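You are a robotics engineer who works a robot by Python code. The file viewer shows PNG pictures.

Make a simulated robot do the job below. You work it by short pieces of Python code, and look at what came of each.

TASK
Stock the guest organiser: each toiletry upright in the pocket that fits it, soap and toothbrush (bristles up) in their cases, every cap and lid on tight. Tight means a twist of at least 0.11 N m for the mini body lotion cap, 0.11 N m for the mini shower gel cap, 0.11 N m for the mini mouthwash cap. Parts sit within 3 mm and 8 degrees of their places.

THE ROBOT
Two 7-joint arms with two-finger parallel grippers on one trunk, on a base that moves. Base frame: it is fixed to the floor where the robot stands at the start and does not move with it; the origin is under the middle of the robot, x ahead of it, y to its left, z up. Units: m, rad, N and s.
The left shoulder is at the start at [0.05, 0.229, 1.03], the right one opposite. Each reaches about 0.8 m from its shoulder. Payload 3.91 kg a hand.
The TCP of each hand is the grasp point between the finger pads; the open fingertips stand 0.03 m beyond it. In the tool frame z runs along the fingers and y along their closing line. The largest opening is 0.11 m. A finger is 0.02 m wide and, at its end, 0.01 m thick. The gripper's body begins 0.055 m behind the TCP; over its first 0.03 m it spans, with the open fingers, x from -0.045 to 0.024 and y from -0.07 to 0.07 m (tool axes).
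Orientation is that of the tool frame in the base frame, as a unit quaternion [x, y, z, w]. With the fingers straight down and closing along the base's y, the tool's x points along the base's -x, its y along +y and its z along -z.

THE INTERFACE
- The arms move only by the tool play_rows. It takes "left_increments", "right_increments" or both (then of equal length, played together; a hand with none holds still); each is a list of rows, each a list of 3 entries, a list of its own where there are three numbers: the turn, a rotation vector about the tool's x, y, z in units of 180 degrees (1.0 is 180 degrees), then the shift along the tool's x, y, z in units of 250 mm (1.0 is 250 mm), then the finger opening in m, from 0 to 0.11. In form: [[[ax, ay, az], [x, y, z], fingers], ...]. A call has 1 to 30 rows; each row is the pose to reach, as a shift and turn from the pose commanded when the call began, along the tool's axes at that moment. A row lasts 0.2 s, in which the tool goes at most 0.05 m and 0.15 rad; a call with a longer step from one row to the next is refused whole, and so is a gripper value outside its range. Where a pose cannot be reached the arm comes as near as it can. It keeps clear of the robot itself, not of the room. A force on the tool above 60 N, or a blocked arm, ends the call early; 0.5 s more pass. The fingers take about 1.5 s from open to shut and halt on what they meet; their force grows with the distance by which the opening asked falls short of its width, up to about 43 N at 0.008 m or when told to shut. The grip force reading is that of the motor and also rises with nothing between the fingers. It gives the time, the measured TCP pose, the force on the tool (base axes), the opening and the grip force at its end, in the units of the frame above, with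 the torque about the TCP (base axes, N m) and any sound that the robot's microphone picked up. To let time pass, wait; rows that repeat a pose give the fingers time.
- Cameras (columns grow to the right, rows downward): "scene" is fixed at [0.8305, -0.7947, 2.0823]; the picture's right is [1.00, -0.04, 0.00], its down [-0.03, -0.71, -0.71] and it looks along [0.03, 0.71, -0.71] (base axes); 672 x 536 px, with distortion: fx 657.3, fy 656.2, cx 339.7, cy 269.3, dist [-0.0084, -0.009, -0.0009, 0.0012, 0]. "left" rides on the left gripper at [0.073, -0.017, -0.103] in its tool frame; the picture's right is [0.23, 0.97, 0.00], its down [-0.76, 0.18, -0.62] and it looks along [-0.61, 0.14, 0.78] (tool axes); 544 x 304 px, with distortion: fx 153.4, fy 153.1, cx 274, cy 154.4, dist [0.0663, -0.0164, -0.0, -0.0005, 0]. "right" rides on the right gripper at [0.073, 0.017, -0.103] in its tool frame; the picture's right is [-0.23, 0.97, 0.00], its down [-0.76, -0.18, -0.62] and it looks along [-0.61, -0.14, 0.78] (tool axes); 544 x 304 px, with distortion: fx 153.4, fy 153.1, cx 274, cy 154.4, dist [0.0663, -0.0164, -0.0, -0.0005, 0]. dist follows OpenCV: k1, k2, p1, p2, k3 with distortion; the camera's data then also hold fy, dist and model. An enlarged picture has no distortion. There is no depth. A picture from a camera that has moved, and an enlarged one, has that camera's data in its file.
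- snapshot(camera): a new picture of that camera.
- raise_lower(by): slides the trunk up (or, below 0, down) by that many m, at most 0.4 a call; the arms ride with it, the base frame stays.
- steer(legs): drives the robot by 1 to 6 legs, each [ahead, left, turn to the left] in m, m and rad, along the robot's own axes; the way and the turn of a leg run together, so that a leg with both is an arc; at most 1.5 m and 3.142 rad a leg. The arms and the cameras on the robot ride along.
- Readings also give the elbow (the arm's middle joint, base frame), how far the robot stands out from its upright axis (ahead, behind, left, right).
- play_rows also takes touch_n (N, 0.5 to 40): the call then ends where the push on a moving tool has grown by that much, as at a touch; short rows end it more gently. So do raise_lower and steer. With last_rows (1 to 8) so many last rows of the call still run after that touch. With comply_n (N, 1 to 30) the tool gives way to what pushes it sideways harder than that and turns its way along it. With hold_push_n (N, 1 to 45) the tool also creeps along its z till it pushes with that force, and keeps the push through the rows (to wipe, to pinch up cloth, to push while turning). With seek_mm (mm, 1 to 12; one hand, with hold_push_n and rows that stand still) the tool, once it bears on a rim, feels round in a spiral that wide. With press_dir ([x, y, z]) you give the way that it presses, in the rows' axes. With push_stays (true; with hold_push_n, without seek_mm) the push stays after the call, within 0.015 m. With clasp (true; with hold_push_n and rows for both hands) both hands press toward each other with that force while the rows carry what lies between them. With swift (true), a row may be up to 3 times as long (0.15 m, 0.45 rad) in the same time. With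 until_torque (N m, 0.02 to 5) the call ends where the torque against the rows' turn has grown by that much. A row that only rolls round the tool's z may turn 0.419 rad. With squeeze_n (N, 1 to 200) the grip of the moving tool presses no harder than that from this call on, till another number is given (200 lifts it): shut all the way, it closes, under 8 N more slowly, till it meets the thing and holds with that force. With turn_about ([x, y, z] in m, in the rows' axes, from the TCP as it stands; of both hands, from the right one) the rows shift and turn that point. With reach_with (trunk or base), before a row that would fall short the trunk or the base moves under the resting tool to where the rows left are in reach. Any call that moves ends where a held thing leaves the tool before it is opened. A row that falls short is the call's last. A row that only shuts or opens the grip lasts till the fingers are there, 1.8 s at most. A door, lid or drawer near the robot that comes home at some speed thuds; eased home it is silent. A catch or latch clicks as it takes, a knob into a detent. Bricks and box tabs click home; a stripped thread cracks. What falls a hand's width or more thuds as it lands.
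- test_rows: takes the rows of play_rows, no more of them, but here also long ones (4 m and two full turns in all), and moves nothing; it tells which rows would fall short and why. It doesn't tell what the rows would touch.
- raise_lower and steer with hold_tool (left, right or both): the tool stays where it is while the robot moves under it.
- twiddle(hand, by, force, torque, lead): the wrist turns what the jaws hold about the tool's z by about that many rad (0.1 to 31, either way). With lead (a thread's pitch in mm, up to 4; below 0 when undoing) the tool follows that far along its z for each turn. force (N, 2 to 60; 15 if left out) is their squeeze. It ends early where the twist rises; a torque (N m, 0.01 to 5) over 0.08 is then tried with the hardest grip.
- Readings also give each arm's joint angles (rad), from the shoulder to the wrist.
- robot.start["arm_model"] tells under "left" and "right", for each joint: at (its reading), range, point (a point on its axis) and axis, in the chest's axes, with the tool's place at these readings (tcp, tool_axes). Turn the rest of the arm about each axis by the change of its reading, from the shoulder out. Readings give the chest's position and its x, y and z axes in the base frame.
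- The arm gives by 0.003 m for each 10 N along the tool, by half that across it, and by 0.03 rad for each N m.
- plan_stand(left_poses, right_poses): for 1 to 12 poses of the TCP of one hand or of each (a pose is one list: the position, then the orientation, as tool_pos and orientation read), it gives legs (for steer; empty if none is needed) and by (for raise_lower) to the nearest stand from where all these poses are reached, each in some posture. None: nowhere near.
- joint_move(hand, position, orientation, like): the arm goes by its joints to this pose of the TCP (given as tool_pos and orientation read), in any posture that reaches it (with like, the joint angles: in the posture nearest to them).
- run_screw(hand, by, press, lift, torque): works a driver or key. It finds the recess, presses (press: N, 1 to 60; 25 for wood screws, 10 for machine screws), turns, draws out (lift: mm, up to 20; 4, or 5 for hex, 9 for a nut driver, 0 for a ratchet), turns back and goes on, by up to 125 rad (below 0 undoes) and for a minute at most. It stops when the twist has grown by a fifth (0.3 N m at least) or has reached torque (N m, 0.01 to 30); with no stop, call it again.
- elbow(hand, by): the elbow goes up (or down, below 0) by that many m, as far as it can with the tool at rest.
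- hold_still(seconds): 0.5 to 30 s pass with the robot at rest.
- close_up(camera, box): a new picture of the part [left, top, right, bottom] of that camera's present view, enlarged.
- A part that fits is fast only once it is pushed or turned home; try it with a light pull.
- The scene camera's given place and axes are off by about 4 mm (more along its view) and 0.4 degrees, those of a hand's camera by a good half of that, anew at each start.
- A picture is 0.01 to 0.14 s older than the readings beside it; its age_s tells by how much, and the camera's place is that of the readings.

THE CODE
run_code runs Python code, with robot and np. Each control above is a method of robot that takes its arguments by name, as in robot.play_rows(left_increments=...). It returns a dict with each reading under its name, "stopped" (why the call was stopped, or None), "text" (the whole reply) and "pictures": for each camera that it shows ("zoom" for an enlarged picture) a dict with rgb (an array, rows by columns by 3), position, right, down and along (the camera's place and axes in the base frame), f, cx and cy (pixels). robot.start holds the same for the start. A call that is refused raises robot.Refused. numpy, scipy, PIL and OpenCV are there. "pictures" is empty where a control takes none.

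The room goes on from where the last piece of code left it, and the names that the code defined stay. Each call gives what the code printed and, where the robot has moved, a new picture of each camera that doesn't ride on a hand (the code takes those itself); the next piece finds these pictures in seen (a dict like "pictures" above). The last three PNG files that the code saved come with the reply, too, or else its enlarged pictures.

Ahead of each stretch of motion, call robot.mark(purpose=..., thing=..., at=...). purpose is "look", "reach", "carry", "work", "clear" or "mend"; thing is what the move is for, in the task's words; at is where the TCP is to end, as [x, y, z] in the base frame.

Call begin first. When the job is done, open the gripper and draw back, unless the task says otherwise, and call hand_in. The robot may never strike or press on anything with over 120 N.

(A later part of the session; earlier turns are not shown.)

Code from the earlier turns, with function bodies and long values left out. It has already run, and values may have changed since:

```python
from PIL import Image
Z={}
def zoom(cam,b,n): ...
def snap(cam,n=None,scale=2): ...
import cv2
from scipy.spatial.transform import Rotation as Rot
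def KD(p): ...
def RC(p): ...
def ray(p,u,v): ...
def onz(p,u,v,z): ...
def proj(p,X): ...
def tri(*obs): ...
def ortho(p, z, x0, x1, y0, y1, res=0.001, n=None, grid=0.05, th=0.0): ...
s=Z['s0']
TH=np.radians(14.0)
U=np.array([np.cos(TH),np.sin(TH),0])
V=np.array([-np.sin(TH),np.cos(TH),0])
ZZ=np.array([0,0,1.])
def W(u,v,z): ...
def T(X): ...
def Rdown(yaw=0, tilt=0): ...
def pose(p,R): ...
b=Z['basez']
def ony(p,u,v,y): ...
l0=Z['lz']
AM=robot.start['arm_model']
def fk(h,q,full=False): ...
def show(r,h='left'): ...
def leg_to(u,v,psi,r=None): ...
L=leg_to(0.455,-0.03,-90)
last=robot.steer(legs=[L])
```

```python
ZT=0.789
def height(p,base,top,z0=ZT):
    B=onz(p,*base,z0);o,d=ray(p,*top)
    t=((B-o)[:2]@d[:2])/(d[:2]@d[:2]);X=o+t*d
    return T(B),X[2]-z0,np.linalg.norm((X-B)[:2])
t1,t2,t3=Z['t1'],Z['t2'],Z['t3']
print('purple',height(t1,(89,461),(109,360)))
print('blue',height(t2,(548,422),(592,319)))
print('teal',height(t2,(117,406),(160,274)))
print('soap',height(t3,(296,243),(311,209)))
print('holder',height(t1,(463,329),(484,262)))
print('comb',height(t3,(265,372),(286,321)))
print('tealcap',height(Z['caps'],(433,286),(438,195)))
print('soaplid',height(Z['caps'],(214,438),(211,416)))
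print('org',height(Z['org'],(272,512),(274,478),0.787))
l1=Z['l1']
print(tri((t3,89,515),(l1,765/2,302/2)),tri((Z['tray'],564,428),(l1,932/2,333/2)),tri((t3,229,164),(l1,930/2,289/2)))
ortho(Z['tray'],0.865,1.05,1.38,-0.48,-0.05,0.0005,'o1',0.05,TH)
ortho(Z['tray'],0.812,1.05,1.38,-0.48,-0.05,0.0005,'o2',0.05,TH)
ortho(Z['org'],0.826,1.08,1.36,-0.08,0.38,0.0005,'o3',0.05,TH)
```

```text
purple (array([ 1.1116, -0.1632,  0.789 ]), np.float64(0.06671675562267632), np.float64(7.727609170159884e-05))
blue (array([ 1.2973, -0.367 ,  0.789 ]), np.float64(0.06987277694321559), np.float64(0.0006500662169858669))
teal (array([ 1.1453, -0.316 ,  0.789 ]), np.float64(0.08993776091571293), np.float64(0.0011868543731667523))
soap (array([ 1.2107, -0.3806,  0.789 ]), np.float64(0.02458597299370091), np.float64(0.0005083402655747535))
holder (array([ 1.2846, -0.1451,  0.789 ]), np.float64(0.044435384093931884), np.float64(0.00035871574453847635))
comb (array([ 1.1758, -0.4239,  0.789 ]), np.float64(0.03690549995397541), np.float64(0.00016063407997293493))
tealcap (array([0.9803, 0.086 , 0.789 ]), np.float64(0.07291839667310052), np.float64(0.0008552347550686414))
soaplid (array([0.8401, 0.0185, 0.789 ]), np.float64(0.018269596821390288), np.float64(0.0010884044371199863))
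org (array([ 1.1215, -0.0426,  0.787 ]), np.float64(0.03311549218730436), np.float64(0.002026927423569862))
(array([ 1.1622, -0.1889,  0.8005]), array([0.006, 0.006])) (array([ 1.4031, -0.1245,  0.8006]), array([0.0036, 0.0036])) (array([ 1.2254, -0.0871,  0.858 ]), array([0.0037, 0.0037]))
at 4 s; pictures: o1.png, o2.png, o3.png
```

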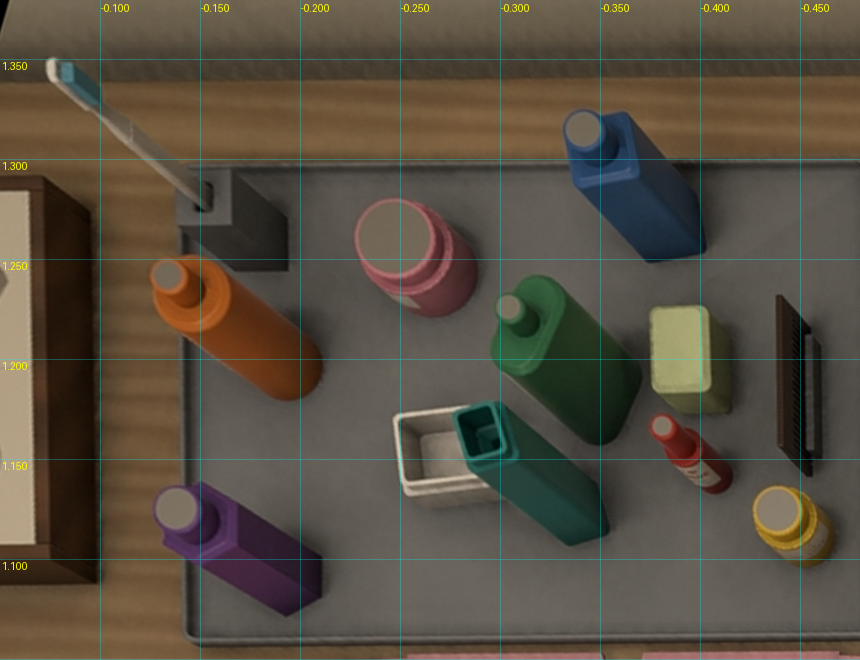

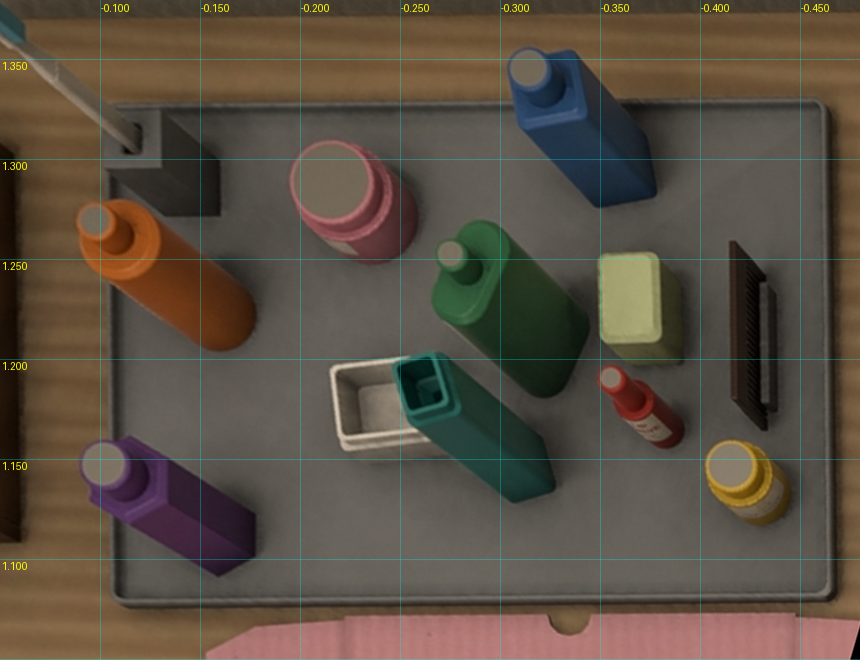

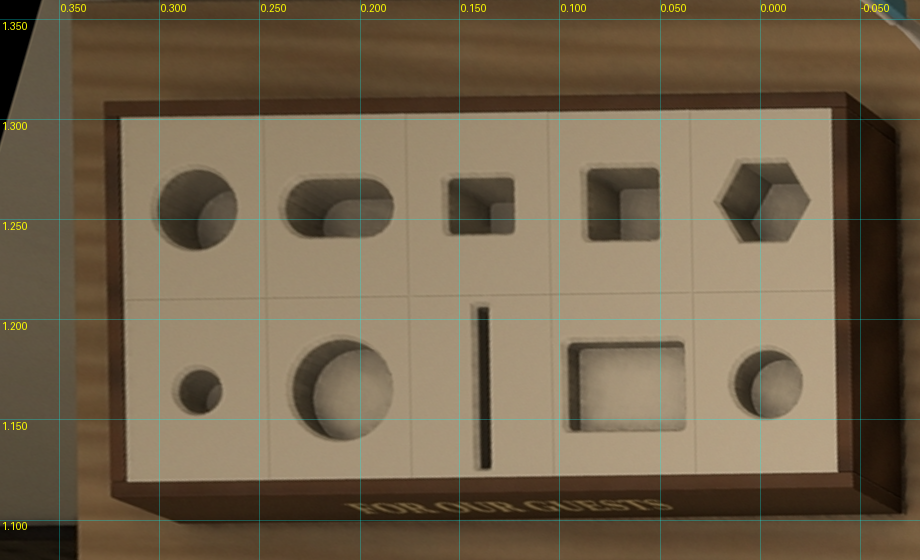

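```python
from scipy.spatial.transform import Slerp
H='left'
def meas(r=None):
    r=r or last
    return np.array(r[H+'_tool_pos']),Rot.from_quat(r[H+'_orientation'])
cmdP,cmdR=meas();cmdW=0.11
LOG=[]
def ypt(R):
    M=R.as_matrix();y=T(M[:,1]);z=T(M[:,2])
    yaw=np.degrees(np.arctan2(-y[0],y[1]));f=np.array([np.cos(np.radians(yaw)),np.sin(np.radians(yaw)),0])
    return np.array([yaw,np.degrees(np.arctan2(z@f,-z[2])),np.degrees(np.arcsin(y[2]))])
def torows(poses):
    rows=[]
    for P,R,w in poses:
        rows.append([list(map(float,(cmdR.inv()*R).as_rotvec()/np.pi)),list(map(float,cmdR.inv().apply(P-cmdP)/0.25)),float(np.clip(w,0,0.11))])
    return rows
def path(wps,vmax=0.045,wmax=0.135,rad=0.03,ease=True):
    # wps: (uvz, R or None, width or None); corners are rounded
    Ps=[cmdP];Rs=[cmdR];Ws=[cmdW]
    for p,R,w in wps:
        Ps.append(W(*p));Rs.append(Rs[-1] if R is None else R);Ws.append(Ws[-1] if w is None else w)
    Ps=np.array(Ps);n=len(Ps)-1
    sl=Slerp(np.arange(n+1),Rot.concatenate(Rs))
    Ls=np.maximum(np.linalg.norm(np.diff(Ps,axis=0),axis=1),1e-6)
    lin=lambda s:np.array([np.interp(s,np.arange(n+1),Ps[:,k]) for k in range(3)]).T
    S=np.linspace(0,n,300*n+1);D=lin(S)
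    for i in range(1,n):
        r=min(rad,0.5*Ls[i-1],0.5*Ls[i]);a=i-r/Ls[i-1];b=i+r/Ls[i]
        m=(S>a)&(S<b);t=np.where(S[m]<i,0.5*(S[m]-a)/(i-a),0.5+0.5*(S[m]-i)/(b-i))[:,None]
        D[m]=(1-t)**2*lin(a)+2*t*(1-t)*Ps[i]+t*t*lin(b)
    RR=sl(S);dth=(RR[:-1].inv()*RR[1:]).magnitude()
    c=np.r_[0,np.cumsum(np.maximum(np.linalg.norm(np.diff(D,axis=0),axis=1)/vmax,dth/wmax)+1e-9)]
    Lc=c[-1]
    if ease and Lc>1.6:
        k=int(np.ceil(Lc-1.6));st=np.array([0.55]+[1.]*k+[0.7,0.35])
    else:
        k=max(1,int(np.ceil(Lc)));st=np.ones(k) if not ease else np.array([1.]*k+[0.5])
    cs=np.cumsum(st)/st.sum()*Lc
    out=[]
    for x in cs:
        s_=min(np.interp(x,c,S),n)
        out.append((np.array([np.interp(s_,S,D[:,k]) for k in range(3)]),sl(s_),np.interp(s_,np.arange(n+1),Ws)))
    return out
def play(poses,quiet=False,sync=False,**kw):
    global last,cmdP,cmdR,cmdW
    r=robot.play_rows(**{H+'_increments':torows(poses)},**kw);last=r
    cmdP,cmdR,cmdW=poses[-1]
    P,R=meas(r);e=T(P-cmdP);er=np.degrees(T((R*cmdR.inv()).as_rotvec()))
    LOG.append((e,er))
    extra=[l for l in r['text'].split('\n') if not l.startswith(('clock','left_','right_','trunk','robot x','stands','chest'))]
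    if not quiet: show(r,H);print('   ypt',ypt(R),'err mm',e*1000,'deg',er,extra)
    if sync or r['stopped']: cmdP,cmdR=P,R
    return r
def test(poses):
    r=robot.test_rows(**{H+'_increments':torows(poses)});return r['text']
def mark(purpose,thing,p): robot.mark(purpose=purpose,thing=thing,at=list(map(float,W(*p))))
ps=path([((1.115,-0.143,0.985),Rdown(0),0.075)])
print(len(ps),test(ps))
```

```text
13 every row is in reach
at 4 s; pictures: scene
```

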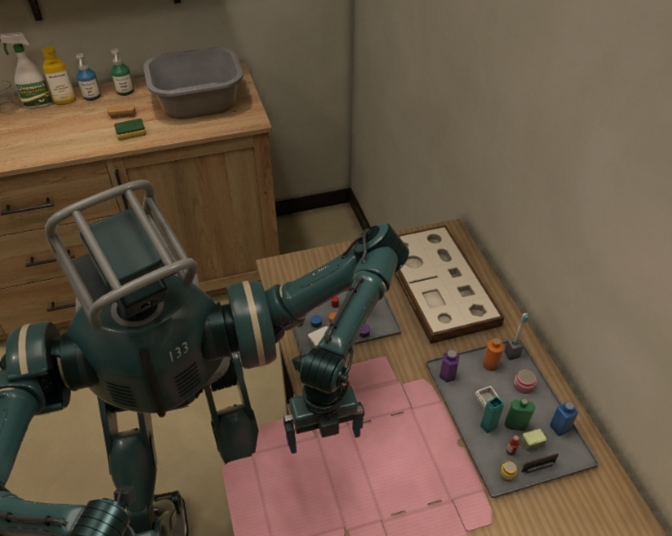

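```python
def hires(n,box=(0,0,544,200),mag=3,cam=None,save=True,flip=False):
    cam=cam or H
    tw,th=(544/mag,304/mag) if cam!='scene' else (672/mag,536/mag)
    Wd,Hd=(544,304) if cam!='scene' else (672,536)
    nx=max(1,int(np.ceil((box[2]-box[0]-tw*0.15)/(tw*0.85))));ny=max(1,int(np.ceil((box[3]-box[1]-th*0.15)/(th*0.85))))
    xs=np.linspace(box[0],max(box[0],box[2]-tw),nx);ys=np.linspace(box[1],max(box[1],box[3]-th),ny)
    tiles=[]
    for y in ys:
        for x in xs:
            x=min(x,Wd-tw);y=min(y,Hd-th)
            tiles.append(robot.close_up(camera=cam,box=[float(x),float(y),float(x+tw),float(y+th)])['pictures']['zoom'])
    f=(153.4 if cam!='scene' else 657.3)*mag
    x0=min(-t['cx']/t['f'] for t in tiles);x1=max((t['rgb'].shape[1]-1-t['cx'])/t['f'] for t in tiles)
    y0=min(-t['cy']/t['f'] for t in tiles);y1=max((t['rgb'].shape[0]-1-t['cy'])/t['f'] for t in tiles)
    w_,h_=int((x1-x0)*f),int((y1-y0)*f);acc=np.zeros((h_,w_,3),'f4');wt=np.zeros((h_,w_),'f4')
    for t in tiles:
        k=f/t['f'];M=np.array([[k,0,-k*t['cx']-x0*f],[0,k,-k*t['cy']-y0*f]])
        hh,ww=t['rgb'].shape[:2]
        m=np.minimum.outer(np.minimum(np.arange(hh),np.arange(hh)[::-1]),np.minimum(np.arange(ww),np.arange(ww)[::-1])).astype('f4').clip(0,20)
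        m=cv2.warpAffine(m,M,(w_,h_))**2
        acc+=cv2.warpAffine(t['rgb'].astype('f4'),M,(w_,h_),flags=cv2.INTER_CUBIC,borderMode=cv2.BORDER_REPLICATE)*m[...,None];wt+=m
    p={k:tiles[0][k] for k in('position','right','down','along')}
    p.update(rgb=(acc/np.maximum(wt,1e-6)[...,None]).clip(0,255).astype('u1'),f=f,cx=-x0*f,cy=-y0*f)
    if cam!='scene':
        p['tool']=(np.array(last[cam+'_tool_pos']),Rot.from_quat(last[cam+'_orientation']));p['w']=last[cam+'_width'];p['cmd']=(cmdP.copy(),cmdR)
    Z[n]=p
    if save: Image.fromarray(p['rgb']).save(n+'.png')
    print(n,p['rgb'].shape,len(tiles))
    return p
hires('A0',(140,0,544,200),3)
mark('reach','purple hexagonal bottle',(1.115,-0.143,0.985))
play(ps)
hires('A1',(0,0,544,210),3)
snap('left')
```

```text
A0 (608, 1214, 3) 9
t 7.1 stopped: None | uvz [ 1.1154 -0.1422  0.9856] w 0.0755 gf 0.1 F [-0.5338  0.3392  0.2   ] Tq [-0.0024 -0.0097  0.01  ]
   q [0.974, 2.334, -1.052, 1.585, 1.977, -1.627, 0.929] elbow [0.9237 0.0901 1.1525] chest [ 0.4595 -0.0264  1.0307]
   ypt [-0.2187 -0.4687 -0.0588] err mm [0.4387 0.8278 0.6   ] deg [-0.0579  0.4688 -0.2189] ["left joints allow a turn about the tool's z of: [4.014, -2.269]"]
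A1 (641, 1668, 3) 12
at 7 s; pictures: scene, A0.png, A1.png, left.png
```

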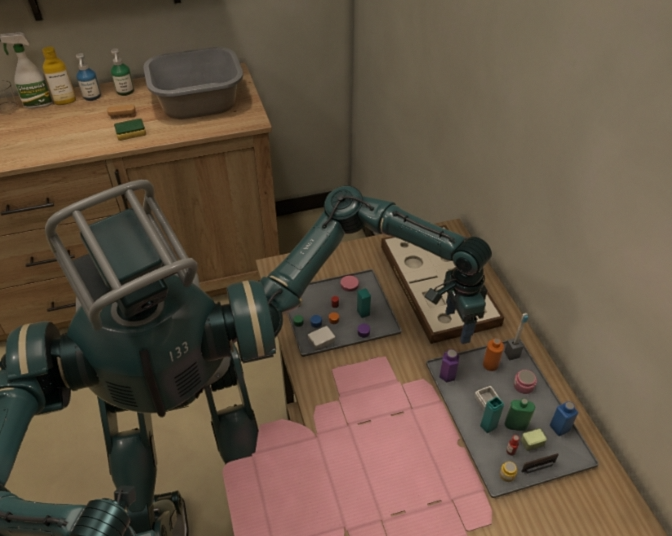

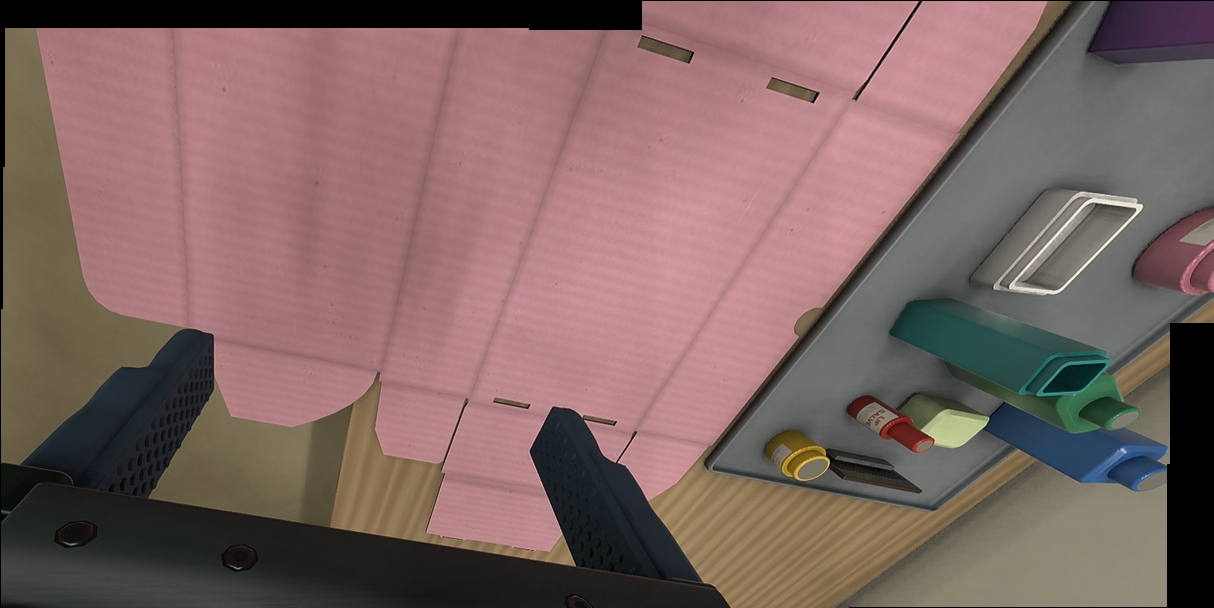

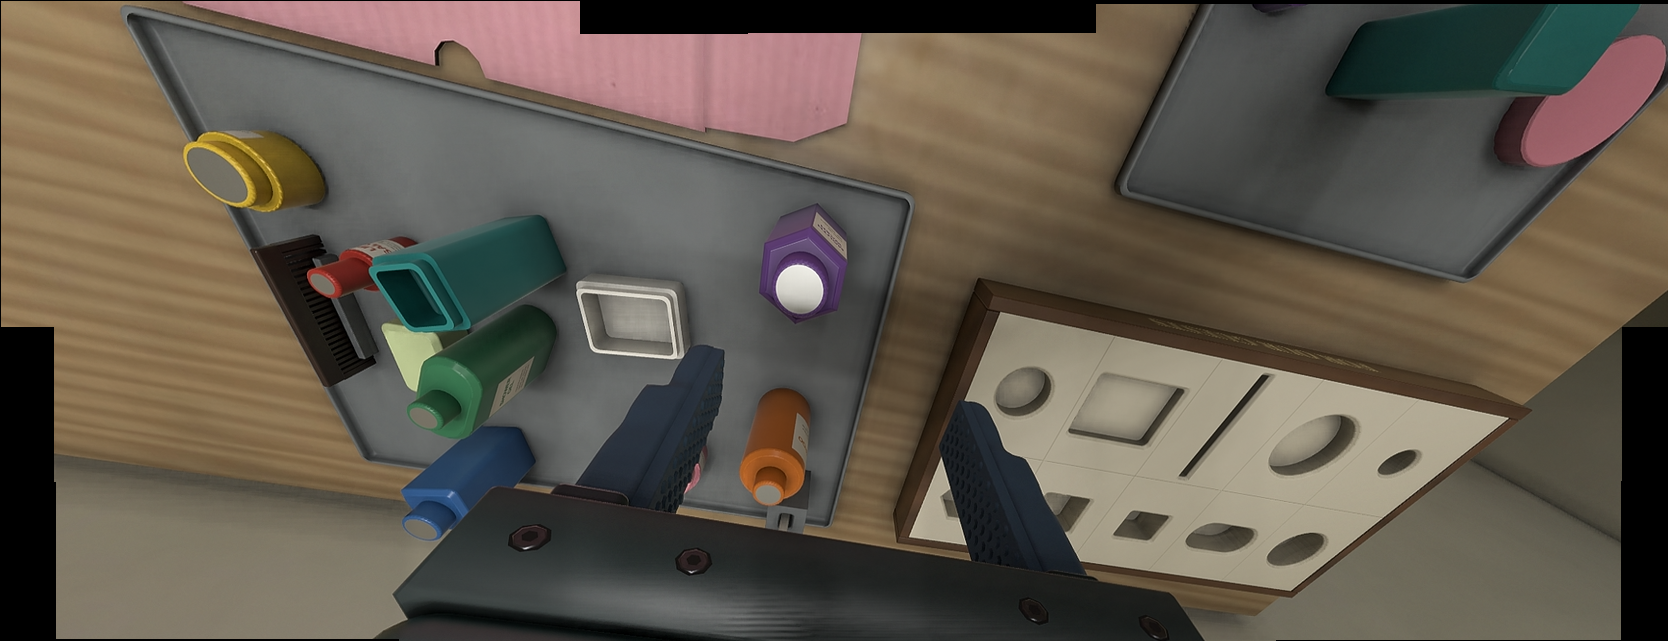

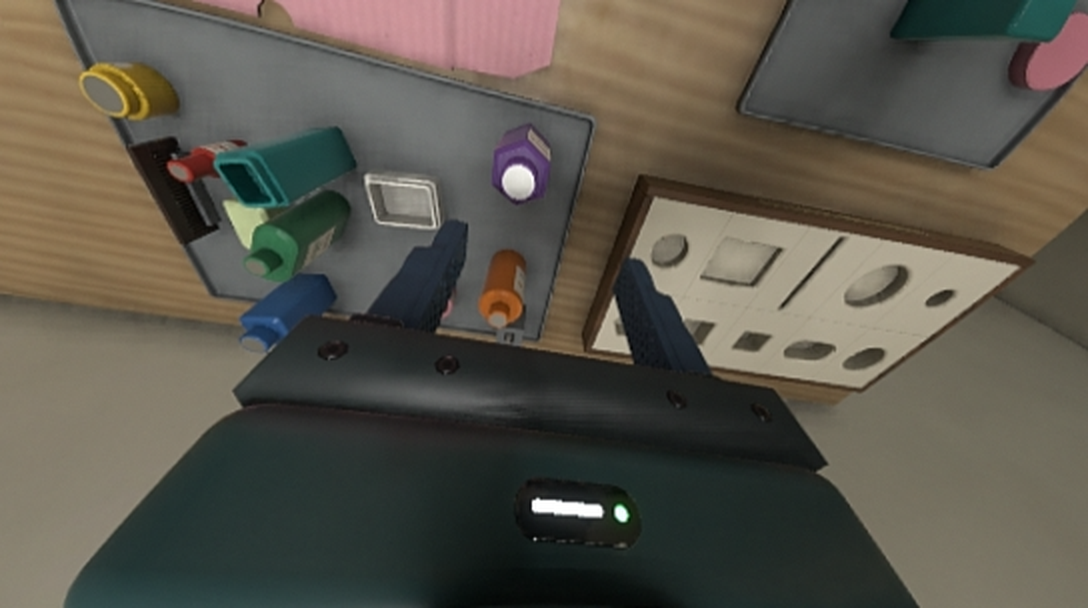

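```python
from scipy.optimize import least_squares
A0,A1=Z['A0'],Z['A1'];org=Z['org'];tray=Z['tray']
OBS={
'red':[('A0',925,444),('A1',322,283),('t3',229,164),('t2',288,432)],
'yellow':[('A0',813,467),('A1',218,176),('t3',194,340)],
'green':[('A0',1126,419),('A1',427,416),('t2',340,215)],
'blue':[('A0',1152,481),('A1',422,528),('t2',606,241)],
'purple':[('A1',800,288),('t1',122,288)],
'orange':[('A1',768,493),('t1',388,215)],
'oc1':[('A1',999,311),('org',281,467)],'oc2':[('A1',1511,418),('org',88,97)],'oc3':[('A1',1291,592),('org',326,49)],'oc4':[('A1',911,537),('org',546,403)],
}
NOM={}
def nominal(n):
    if n not in NOM: NOM[n]={k:np.array(Z[n][k],float) for k in('position','right','down','along')}
    return NOM[n]
HE=np.zeros(6);SC=np.zeros(6);PV={}
def corrected(n,he=None,sc=None,pv=None):
    he=HE if he is None else he;sc=SC if sc is None else sc
    p=dict(Z[n]);m=nominal(n);R=RC(m);o=m['position']
    if 'tool' in p:
        pv=PV.get(n,np.zeros(6)) if pv is None else pv
        tp,tr=p['tool']
        R=Rot.from_rotvec(tr.apply(he[3:])).apply(R);o=o+tr.apply(he[:3])
        d=Rot.from_rotvec(pv[3:]);R=d.apply(R);o=tp+d.apply(o-tp)+pv[:3]
    else:
        R=Rot.from_rotvec(sc[3:]).apply(R);o=o+sc[:3]
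    p.update(position=o,right=R[0],down=R[1],along=R[2]);return p
C=corrected
PT={}
def pj(p,X):
    c=(np.atleast_2d(X)-p['position'])@RC(p).T
    return np.stack([p['f']*c[:,0]/c[:,2]+p['cx'],p['f']*c[:,1]/c[:,2]+p['cy']],1)
EXTRA=[]
def BA(sp=0.0004,sr=0.0015,verbose=True):
    global HE,SC
    names=list(OBS);views=sorted({o[0] for v in OBS.values() for o in v if 'tool' in Z[o[0]]})
    X0=[tri(*[(C(n),u,v) for n,u,v in OBS[k]])[0] for k in names]
    x0=np.r_[HE,SC,np.concatenate([PV.get(v,np.zeros(6)) for v in views]),np.concatenate(X0)]
    allv={o[0] for v in OBS.values() for o in v}
    def res(x):
        he,sc=x[:6],x[6:12];pv={v:x[12+6*i:18+6*i] for i,v in enumerate(views)};X=x[12+6*len(views):].reshape(-1,3)
        cams={n:C(n,he,sc,pv.get(n)) for n in allv};r=[]
        for k,P in zip(names,X):
            for n,u,v in OBS[k]: r+=list((pj(cams[n],P)[0]-[u,v])/1.0)
        r+=list(he[:3]/0.0015)+list(he[3:]/0.003)+list(sc[:3]/0.005)+list(sc[3:]/0.006)
        for v in views: r+=list(pv[v][:3]/sp)+list(pv[v][3:]/sr)
        for f in EXTRA: r+=list(f(he,dict(zip(names,X))))
        return np.array(r)
    s_=least_squares(res,x0,x_scale=0.001,loss='soft_l1',f_scale=2.0);x=s_.x
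    HE,SC=x[:6],x[6:12]
    for i,v in enumerate(views): PV[v]=x[12+6*i:18+6*i]
    cov=np.linalg.inv(s_.jac.T@s_.jac);sd=np.sqrt(np.diag(cov));X=x[12+6*len(views):].reshape(-1,3);sx=sd[12+6*len(views):].reshape(-1,3)
    print('HE',HE[:3]*1000,np.degrees(HE[3:]),'sd',sd[:3]*1000,np.degrees(sd[3:6]));print('SC',SC[:3]*1000,np.degrees(SC[3:]))
    for k,P,e in zip(names,X,sx):
        PT[k]=T(P)
        if verbose: print(k,T(P),np.round(e*1000,1),[np.round(pj(C(n),P)[0]-[u,v],1).tolist() for n,u,v in OBS[k]])
    if verbose:
        for v in views: print(v,T(PV[v][:3])*1000,np.degrees(T(PV[v][3:])))
BA()
hires('fA1',(200,100,345,150),6)
hires('labA1',(235,55,326,170),6)
hires('labA1g',(120,90,211,141),6)
```

```text
HE [-0.1501  0.1289 -0.3014] [-0.1003 -0.0762  0.1259] sd [1.0581 1.0934 1.4976] [0.0932 0.1446 0.1607]
SC [ 0.0442 -3.2536 -3.5085] [-0.2398  0.0314  0.5678]
red [ 1.158  -0.3843  0.8602] [1.7 1.4 1.9] [[0.3, 1.3], [0.4, -0.0], [-0.5, -0.1], [0.2, 0.3]]
yellow [ 1.1266 -0.4319  0.8366] [1.8 1.5 2. ] [[-0.4, 0.9], [0.6, -1.6], [0.9, -0.6]]
green [ 1.1982 -0.3277  0.8971] [1.8 1.4 1.9] [[-0.8, -0.7], [-0.4, 1.7], [-0.4, -0.2]]
blue [ 1.287  -0.3604  0.8915] [2.1 1.6 2. ] [[0.9, -1.0], [-0.4, 0.2], [-0.0, 1.0]]
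purple [ 1.1025 -0.1628  0.8886] [1.4 1.2 2.4] [[-0.1, 0.3], [-0.3, 0.1]]
orange [ 1.2119 -0.1621  0.895 ] [1.7 1.4 2.2] [[0.1, 0.3], [-0.1, 0.2]]
oc1 [ 1.1056 -0.0565  0.8373] [1.5 2.4 4.2] [[0.4, -0.4], [0.7, 0.0]]
oc2 [1.0981 0.2964 0.8338] [1.7 4.3 3.2] [[0.0, 0.1], [-0.0, 0.0]]
oc3 [1.2765 0.2956 0.8371] [2.3 5.6 4. ] [[-0.4, 0.4], [-0.5, -0.1]]
oc4 [ 1.2872 -0.0476  0.8314] [2.3 2.4 3.3] [[-0.5, -1.0], [0.2, -0.8]]
A0 [-0.0082  0.002   0.0252] [-0.0266 -0.0096  0.0523]
A1 [ 0.0127  0.0173 -0.004 ] [ 0.013   0.0098 -0.0906]
fA1 (302, 857, 3) 2
labA1 (681, 541, 3) 6
labA1g (300, 533, 3) 4
at 7 s; pictures: fA1.png, labA1.png, labA1g.png
```

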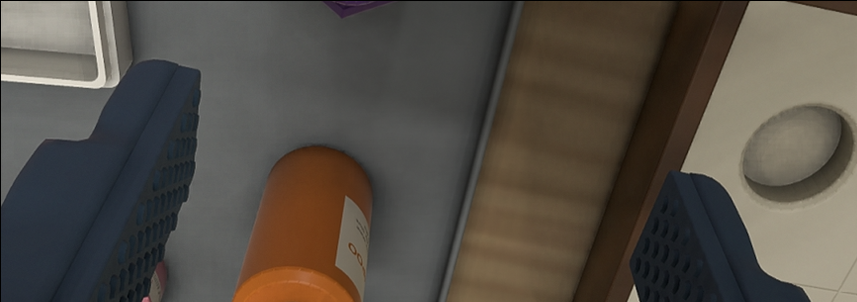

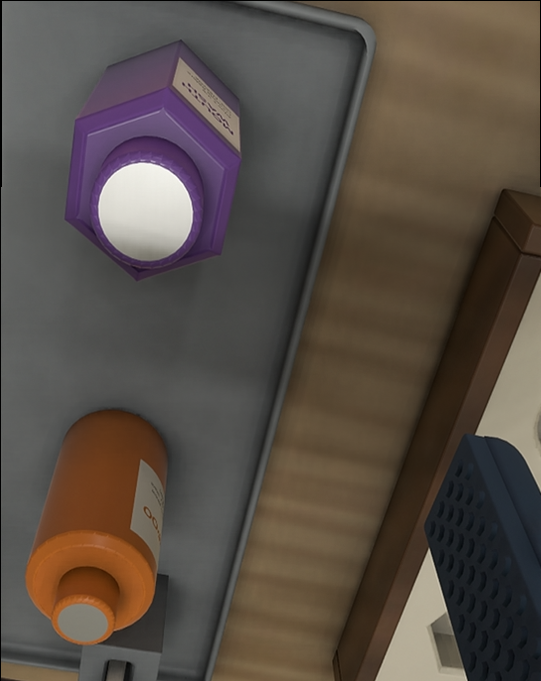

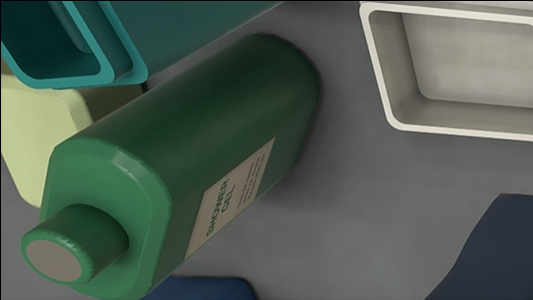

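```python
def toolray(n,u,v):
    p=C(n);o,d=ray(p,u,v);tp,tr=p['tool'];pv=PV.get(n,np.zeros(6));dd=Rot.from_rotvec(pv[3:])
    tr=dd*tr;tp=tp+pv[:3]
    return tr.inv().apply(o-tp),tr.inv().apply(d)
def tool_y(n,u,v,y):
    o,d=toolray(n,u,v);return o+d*(y-o[1])/d[1]
print(toolray('A0',0,0)[0],toolray('A1',0,0)[0])
for n,u,v,sg,w in [('A0',213,334,-1,.11),('A0',553,407,1,.11),('A0',530,453,1,.11),('A0',213,375,-1,.11),('fA1',199,70,-1,.075),('fA1',672,172,1,.075),('fA1',631,260,1,.075),('fA1',200,100,-1,.075)]:
    print(n,u,v,tool_y(n,u,v,sg*w/2)*1000)
hires('fR',(290,120,381,200),6);hires('fL',(160,100,251,170),6)
def padview(n,sg,w,res=0.0001):
    p=C(n);tp,tr=p['tool']
    xs=np.arange(-0.02,0.02,res);zs=np.arange(-0.03,0.04,res);X,Zz=np.meshgrid(xs,zs)
    P=tr.apply(np.stack([X.ravel(),np.full(X.size,sg*w/2),Zz.ravel()],1))+tp
    uv=pj(p,P).astype('f4');im=cv2.remap(p['rgb'],uv[:,0].reshape(X.shape),uv[:,1].reshape(X.shape),cv2.INTER_CUBIC)
    im=(255*(im/255.)**0.6).astype('u1')
    for x in(-0.01,0,0.01): im[::4,int((x+0.02)/res)]=(255,0,0)
    for z in(0,0.03): im[int((z+0.03)/res),::4]=(255,0,0)
    return im
Image.fromarray(np.hstack([padview('fL',-1,.075),padview('fR',1,.075),padview('A0',1,.11)])).save('pads.png')
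```

```text
[ 0.0742 -0.0172 -0.1027] [ 0.0735 -0.0167 -0.1027]
A0 213 334 [ 12.2743 -55.      27.1479]
A0 553 407 [ 9.3867 55.     32.5689]
A0 530 453 [-9.8379 55.     31.9394]
A0 213 375 [ -0.9324 -55.      26.8579]
fA1 199 70 [ 13.3843 -37.5     22.5481]
fA1 672 172 [ 9.5903 37.5    29.6867]
fA1 631 260 [-8.893  37.5    30.5817]
fA1 200 100 [  7.3493 -37.5     25.315 ]
fR (477, 538, 3) 4
fL (416, 538, 3) 4
at 7 s; pictures: fR.png, fL.png, pads.png
```

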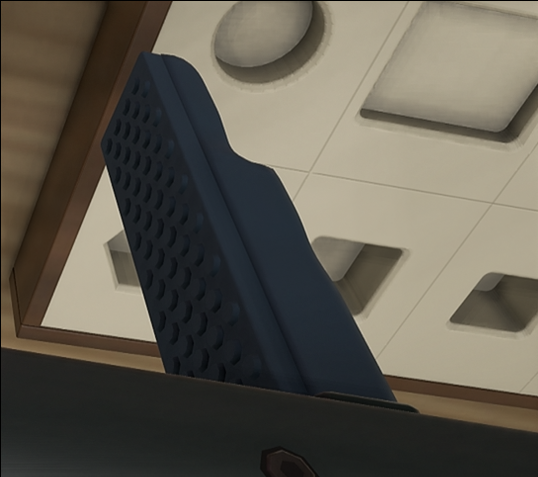

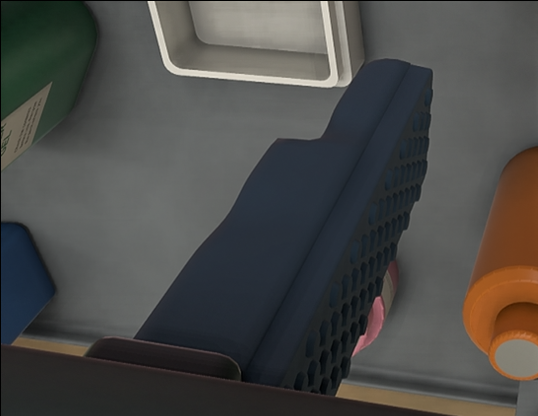

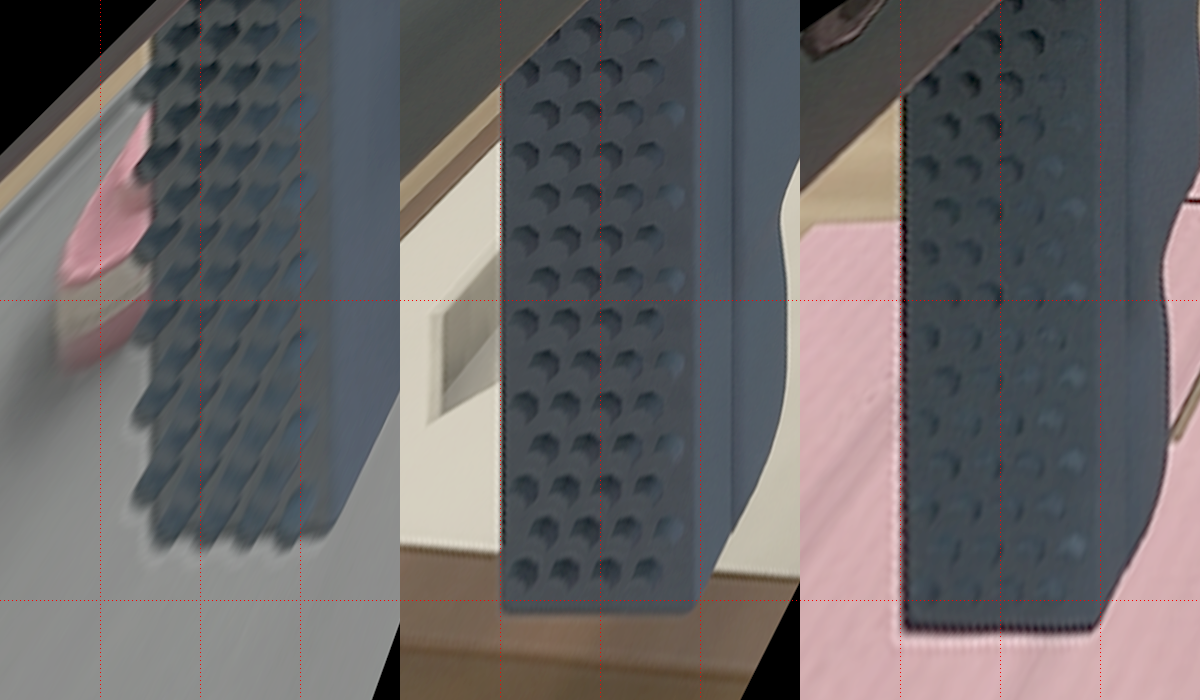

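```python
for i in range(2):
    r=robot.snapshot(camera='left');print(r['text']);print(r.keys());p=r['pictures']['left'];print(p['position'],p['right'],p['down'],p['along'])
r=robot.close_up(camera='left',box=[100,100,200,160]);print(r['text']);p=r['pictures']['zoom'];print(p['position'],p['right'],p['down'],p['along'])
print(last['left_tool_pos'],last['left_orientation'])
for n,rr,h in [('left0',robot.start,'left'),('right0',robot.start,'right')]:
    tp,tr=np.array(rr[h+'_tool_pos']),Rot.from_quat(rr[h+'_orientation'])
    print(tr.inv().apply(Z[n]['position']-tp),tr.inv().apply(RC(Z[n])))
for n in('A0','A1'):
    tp,tr=Z[n]['tool'];print(tr.inv().apply(Z[n]['position']-tp),tr.inv().apply(RC(Z[n])))
```

```text
taken
dict_keys(['stopped', 'text', 'taken', 'pictures'])
[1.05   0.0983 1.0886] [-0.4525  0.8917  0.0016] [0.7012 0.3548 0.6185] [ 0.5509  0.281  -0.7859]
taken
dict_keys(['stopped', 'text', 'taken', 'pictures'])
[1.05   0.0983 1.0886] [-0.4525  0.8917  0.0016] [0.7012 0.3548 0.6185] [ 0.5509  0.281  -0.7859]
5.21 times; it has an f, cx and cy of its own
[1.05   0.0983 1.0886] [-0.4525  0.8917  0.0016] [0.7012 0.3548 0.6185] [ 0.5509  0.281  -0.7859]
[1.1167, 0.1319, 0.9856] [-0.12, 0.993, -0.001, -0.004]
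[ 0.071  -0.0155 -0.1012] [[ 0.2257  0.9743 -0.0008]
 [-0.762   0.176  -0.6233]
 [-0.6071  0.1413  0.782 ]]
[ 0.072   0.0161 -0.1044] [[-0.2258  0.9741 -0.0008]
 [-0.762  -0.1771 -0.6229]
 [-0.6069 -0.14    0.7824]]
[ 0.0743 -0.0173 -0.1024] [[ 0.2281  0.9736 -0.0014]
 [-0.762   0.1777 -0.6228]
 [-0.6061  0.1431  0.7824]]
[ 0.0736 -0.0168 -0.1024] [[ 0.2271  0.9738 -0.0007]
 [-0.7604  0.1769 -0.6249]
 [-0.6084  0.1425  0.7808]]
at 7 s; pictures: 135_zoom.png
```

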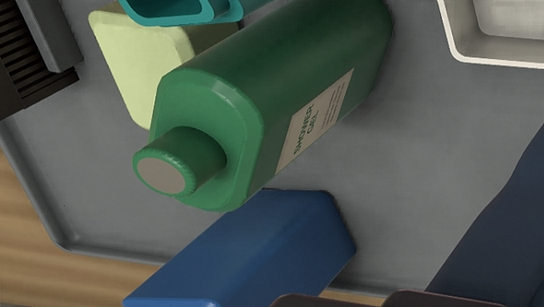

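```python
def padpix(n,x,y,z):
    p=C(n);tp,tr=p['tool'];return pj(p,tr.apply([x,y,z])+tp)[0]
FO=[('fL',-1,.075,1,padpix('fL',0.0131,-.0375,0.0228)),('fL',-1,.075,-1,padpix('fL',-0.0048,-.0375,0.0230)),
    ('fR',1,.075,1,padpix('fR',0.0095,.0375,0.0313)),('fR',1,.075,-1,padpix('fR',-0.0098,.0375,0.0313)),
    ('A0',1,.11,1,padpix('A0',0.0098,.055,0.0328)),('A0',1,.11,-1,padpix('A0',-0.0096,.055,0.0330)),('A0',-1,.11,1,np.array([213.5,334]))]
print(FO)
al=np.array([-0.6069,0.1407,0.7822]);al/=np.linalg.norm(al);rt=np.cross(al,[0,0,1.]);rt/=np.linalg.norm(rt)
M0R=np.array([rt,np.cross(al,rt),al]);M0P=np.array([0.073,-0.017,-0.103]);print(M0R)
def toolpose(n):
    p=Z[n]
    if 'tool2' not in p:
        tp,tr=p['tool'];Rc=Rot.from_matrix(RC(p).T@M0R)
        R=Rot.from_rotvec(0.3*(tr*Rc.inv()).as_rotvec())*Rc
        p['tool2']=(0.5*(tp+np.array(p['position'])-R.apply(M0P)),R)
    return p['tool2']
def mount(he=None):
    he=HE if he is None else he
    return M0P+he[:3],Rot.from_rotvec(he[3:]).apply(M0R)
def vkey(n): return Z[n].get('key',n)
for n in('fA1','fL','fR','labA1','labA1g'): Z[n]['key']='A1'
def corrected(n,he=None,sc=None,pv=None):
    sc=SC if sc is None else sc
    if 'tool' in Z[n]:
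        tp,tr=toolpose(n);p=dict(Z[n]);pv=PV.get(vkey(n),np.zeros(6)) if pv is None else pv
        tp=tp+pv[:3];tr=Rot.from_rotvec(pv[3:])*tr;mp,mr=mount(he)
        o=tp+tr.apply(mp);R=tr.apply(mr);p['tp']=tp;p['tr']=tr
    else:
        p=dict(Z[n]);R=Rot.from_rotvec(sc[3:]).apply(RC(p));o=np.array(p['position'])+sc[:3]
    p.update(position=o,right=R[0],down=R[1],along=R[2]);return p
C=corrected
def toolcam(n,he=None):
    mp,mr=mount(he);p=dict(Z[n]);p.update(position=mp,right=mr[0],down=mr[1],along=mr[2]);return p
FP=np.array([0.0097,0.0005,0.030])
def BA(sp=0.0005,sr=0.0012,verbose=True):
    global HE,SC,FP
    names=list(OBS);views=sorted({vkey(o[0]) for v in OBS.values() for o in v if 'tool' in Z[o[0]]})
    X0=[tri(*[(C(n),u,v) for n,u,v in OBS[k]])[0] for k in names]
    x0=np.r_[HE,SC,FP,np.concatenate([PV.get(v,np.zeros(6)) for v in views]),np.concatenate(X0)]
    allv={o[0] for v in OBS.values() for o in v};k0=15+6*len(views)
    def fres(he,fp): return [pj(toolcam(n,he),[sx*fp[0],sg*(w/2+fp[1]),fp[2]])[0]-uv for n,sg,w,sx,uv in FO]
    def res(x):
        he,sc,fp=x[:6],x[6:12],x[12:15];pv={v:x[15+6*i:21+6*i] for i,v in enumerate(views)};X=x[k0:].reshape(-1,3)
        cams={n:C(n,he,sc,pv.get(vkey(n))) for n in allv};r=[]
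        for k,P in zip(names,X):
            for n,u,v in OBS[k]: r+=list((pj(cams[n],P)[0]-[u,v])/1.0)
        r+=list(he[:3]/0.0015)+list(he[3:]/0.003)+list(sc[:3]/0.005)+list(sc[3:]/0.006)
        r+=list((fp-[0.01,0.0005,0.030])/[0.001,0.001,0.0007])+list(np.concatenate(fres(he,fp))/1.0)
        for v in views: r+=list(pv[v][:3]/sp)+list(pv[v][3:]/sr)
        for f in EXTRA: r+=list(f(he,dict(zip(names,X))))
        return np.array(r)
    s_=least_squares(res,x0,x_scale=0.001,loss='soft_l1',f_scale=2.0);x=s_.x
    HE,SC,FP=x[:6],x[6:12],x[12:15]
    for i,v in enumerate(views): PV[v]=x[15+6*i:21+6*i]
    cov=np.linalg.inv(s_.jac.T@s_.jac);sd=np.sqrt(np.diag(cov));X=x[k0:].reshape(-1,3);sx=sd[k0:].reshape(-1,3)
    print('HE',HE[:3]*1000,np.degrees(HE[3:]),'sd',sd[:3]*1000,np.degrees(sd[3:6]));print('SC',SC[:3]*1000,np.degrees(SC[3:]),'FP',FP*1000,np.round(fres(HE,FP),1).tolist())
    for k,P,e in zip(names,X,sx):
        PT[k]=T(P)
        if verbose: print(k,T(P),np.round(e*1000,1),[np.round(pj(C(n),P)[0]-[u,v],1).tolist() for n,u,v in OBS[k]])
    if verbose:
        for v in views: print(v,T(PV[v][:3])*1000,np.degrees(T(PV[v][3:])))
EXTRA=[lambda he,X:[(X['oc%d'%i][2]-X['oc1'][2])/0.0002 for i in(2,3,4)]]
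PV.clear();BA()
for n in ('labA1','A1'): pass
a=np.array(ortho(C('A1'),0.8365,1.07,1.31,-0.09,0.32,0.0004,'o3',0.02,TH))
ortho(C('A1'),0.803,1.05,1.33,-0.48,-0.1,0.0004,'o2',0.02,TH)
```

```text
[('fL', -1, 0.075, 1, array([431.4591,  70.1203])), ('fL', -1, 0.075, -1, array([423.9763, 176.6972])), ('fR', 1, 0.075, 1, array([141.3285,  48.7012])), ('fR', 1, 0.075, -1, array([100.0443, 142.8971])), ('A0', 1, 0.11, 1, array([553.2831, 405.6515])), ('A0', 1, 0.11, -1, array([529.4606, 450.7662])), ('A0', -1, 0.11, 1, array([213.5, 334. ]))]
[[ 0.2258  0.9742 -0.    ]
 [-0.762   0.1767 -0.623 ]
 [-0.6069  0.1407  0.7822]]
HE [ 1.2096  1.2062 -2.273 ] [-0.0708 -0.0456  0.1802] sd [0.6963 0.3372 1.1868] [0.0872 0.1361 0.1004]
SC [-0.5135 -2.4667 -5.1872] [-0.1796  0.0095  0.5966] FP [ 9.6524  1.0264 30.309 ] [[0.6, -1.0], [0.5, -0.1], [-0.7, 1.0], [-0.0, 0.2], [0.4, -0.0], [0.8, 0.2], [-1.5, -0.1]]
red [ 1.1565 -0.3836  0.8629] [1.3 0.9 1.8] [[-0.0, 1.3], [0.4, 0.1], [-0.5, -0.1], [0.2, 0.2]]
yellow [ 1.1252 -0.4312  0.8394] [1.3 1.  1.8] [[-0.7, 1.1], [0.6, -1.3], [0.8, -0.7]]
green [ 1.1968 -0.3272  0.8996] [1.3 0.8 1.7] [[-0.8, -1.1], [-0.6, 1.6], [-0.3, -0.3]]
blue [ 1.2853 -0.3598  0.894 ] [1.6 1.  1.8] [[1.4, -1.3], [-0.5, -0.1], [0.0, 1.2]]
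purple [ 1.1014 -0.1623  0.8905] [1.  0.7 2.2] [[-0.1, 0.3], [-0.3, 0.1]]
orange [ 1.2105 -0.1616  0.8973] [1.4 0.9 2.1] [[0.0, 0.1], [-0.0, 0.1]]
oc1 [ 1.1054 -0.0544  0.8362] [1.  1.2 2.4] [[0.8, 0.1], [0.5, 0.9]]
oc2 [1.097  0.2958 0.8362] [1.2 2.8 2.4] [[0.2, 0.1], [0.3, 0.2]]
oc3 [1.277  0.2993 0.8362] [1.6 3.  2.4] [[-0.6, -0.4], [-0.3, -0.5]]
oc4 [ 1.2842 -0.0488  0.8362] [1.6 1.6 2.4] [[-1.2, -0.3], [-0.3, -1.1]]
A0 [-0.1318  0.1057 -0.0741] [-0.0145  0.0123  0.0587]
A1 [ 0.1427 -0.0836  0.1208] [-0.0058  0.0064 -0.0547]
at 7 s; pictures: o3.png, o2.png
```

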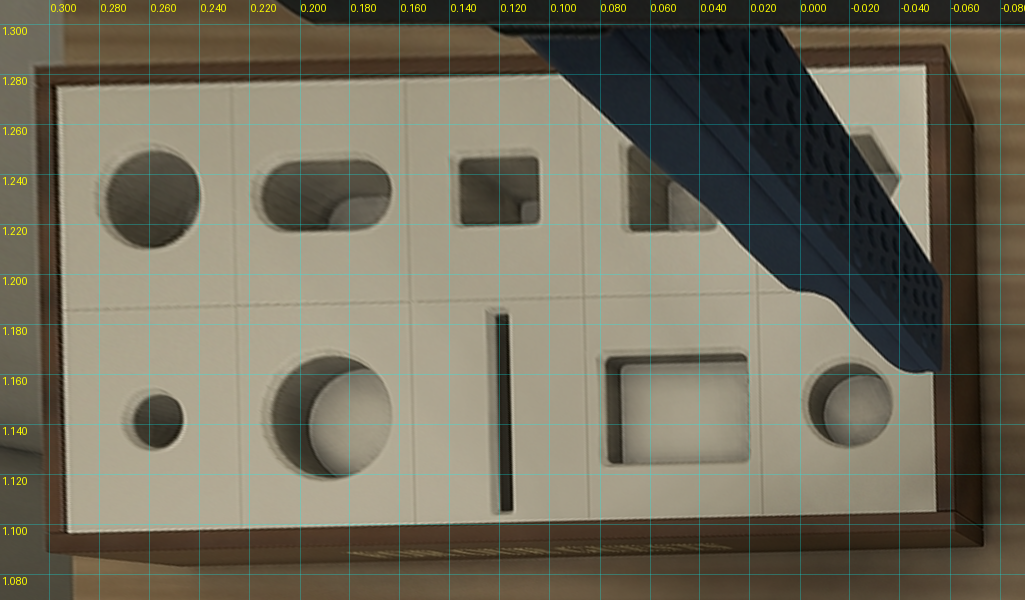

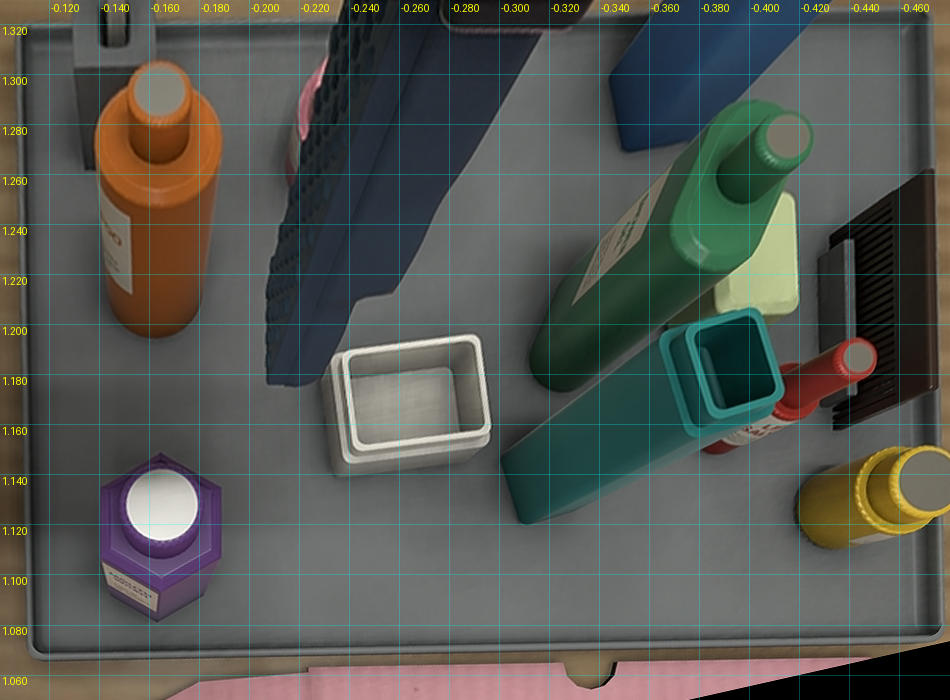

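```python
mark('reach','mini mouthwash bottle',(1.1014,-0.1623,0.870))
play(path([((1.1014,-0.1623,0.932),Rdown(0),0.062)]))
hires('A2',(0,0,544,210),3)
```

```text
t 8.1 stopped: None | uvz [ 1.1014 -0.1616  0.9325] w 0.0621 gf 0.0 F [-0.7765  0.6058 -0.9   ] Tq [-0.0048 -0.0194  0.02  ]
   q [1.004, 2.304, -1.169, 1.707, 1.932, -1.485, 1.031] elbow [0.9315 0.0849 1.1416] chest [ 0.4595 -0.0264  1.0307]
   ypt [ 0.1363 -0.1138  0.0141] err mm [0.0324 0.7404 0.5   ] deg [0.014  0.1138 0.1363] ["left joints allow a turn about the tool's z of: [4.014, -2.443]"]
A2 (641, 1668, 3) 12
at 8 s; pictures: scene, A2.png
```

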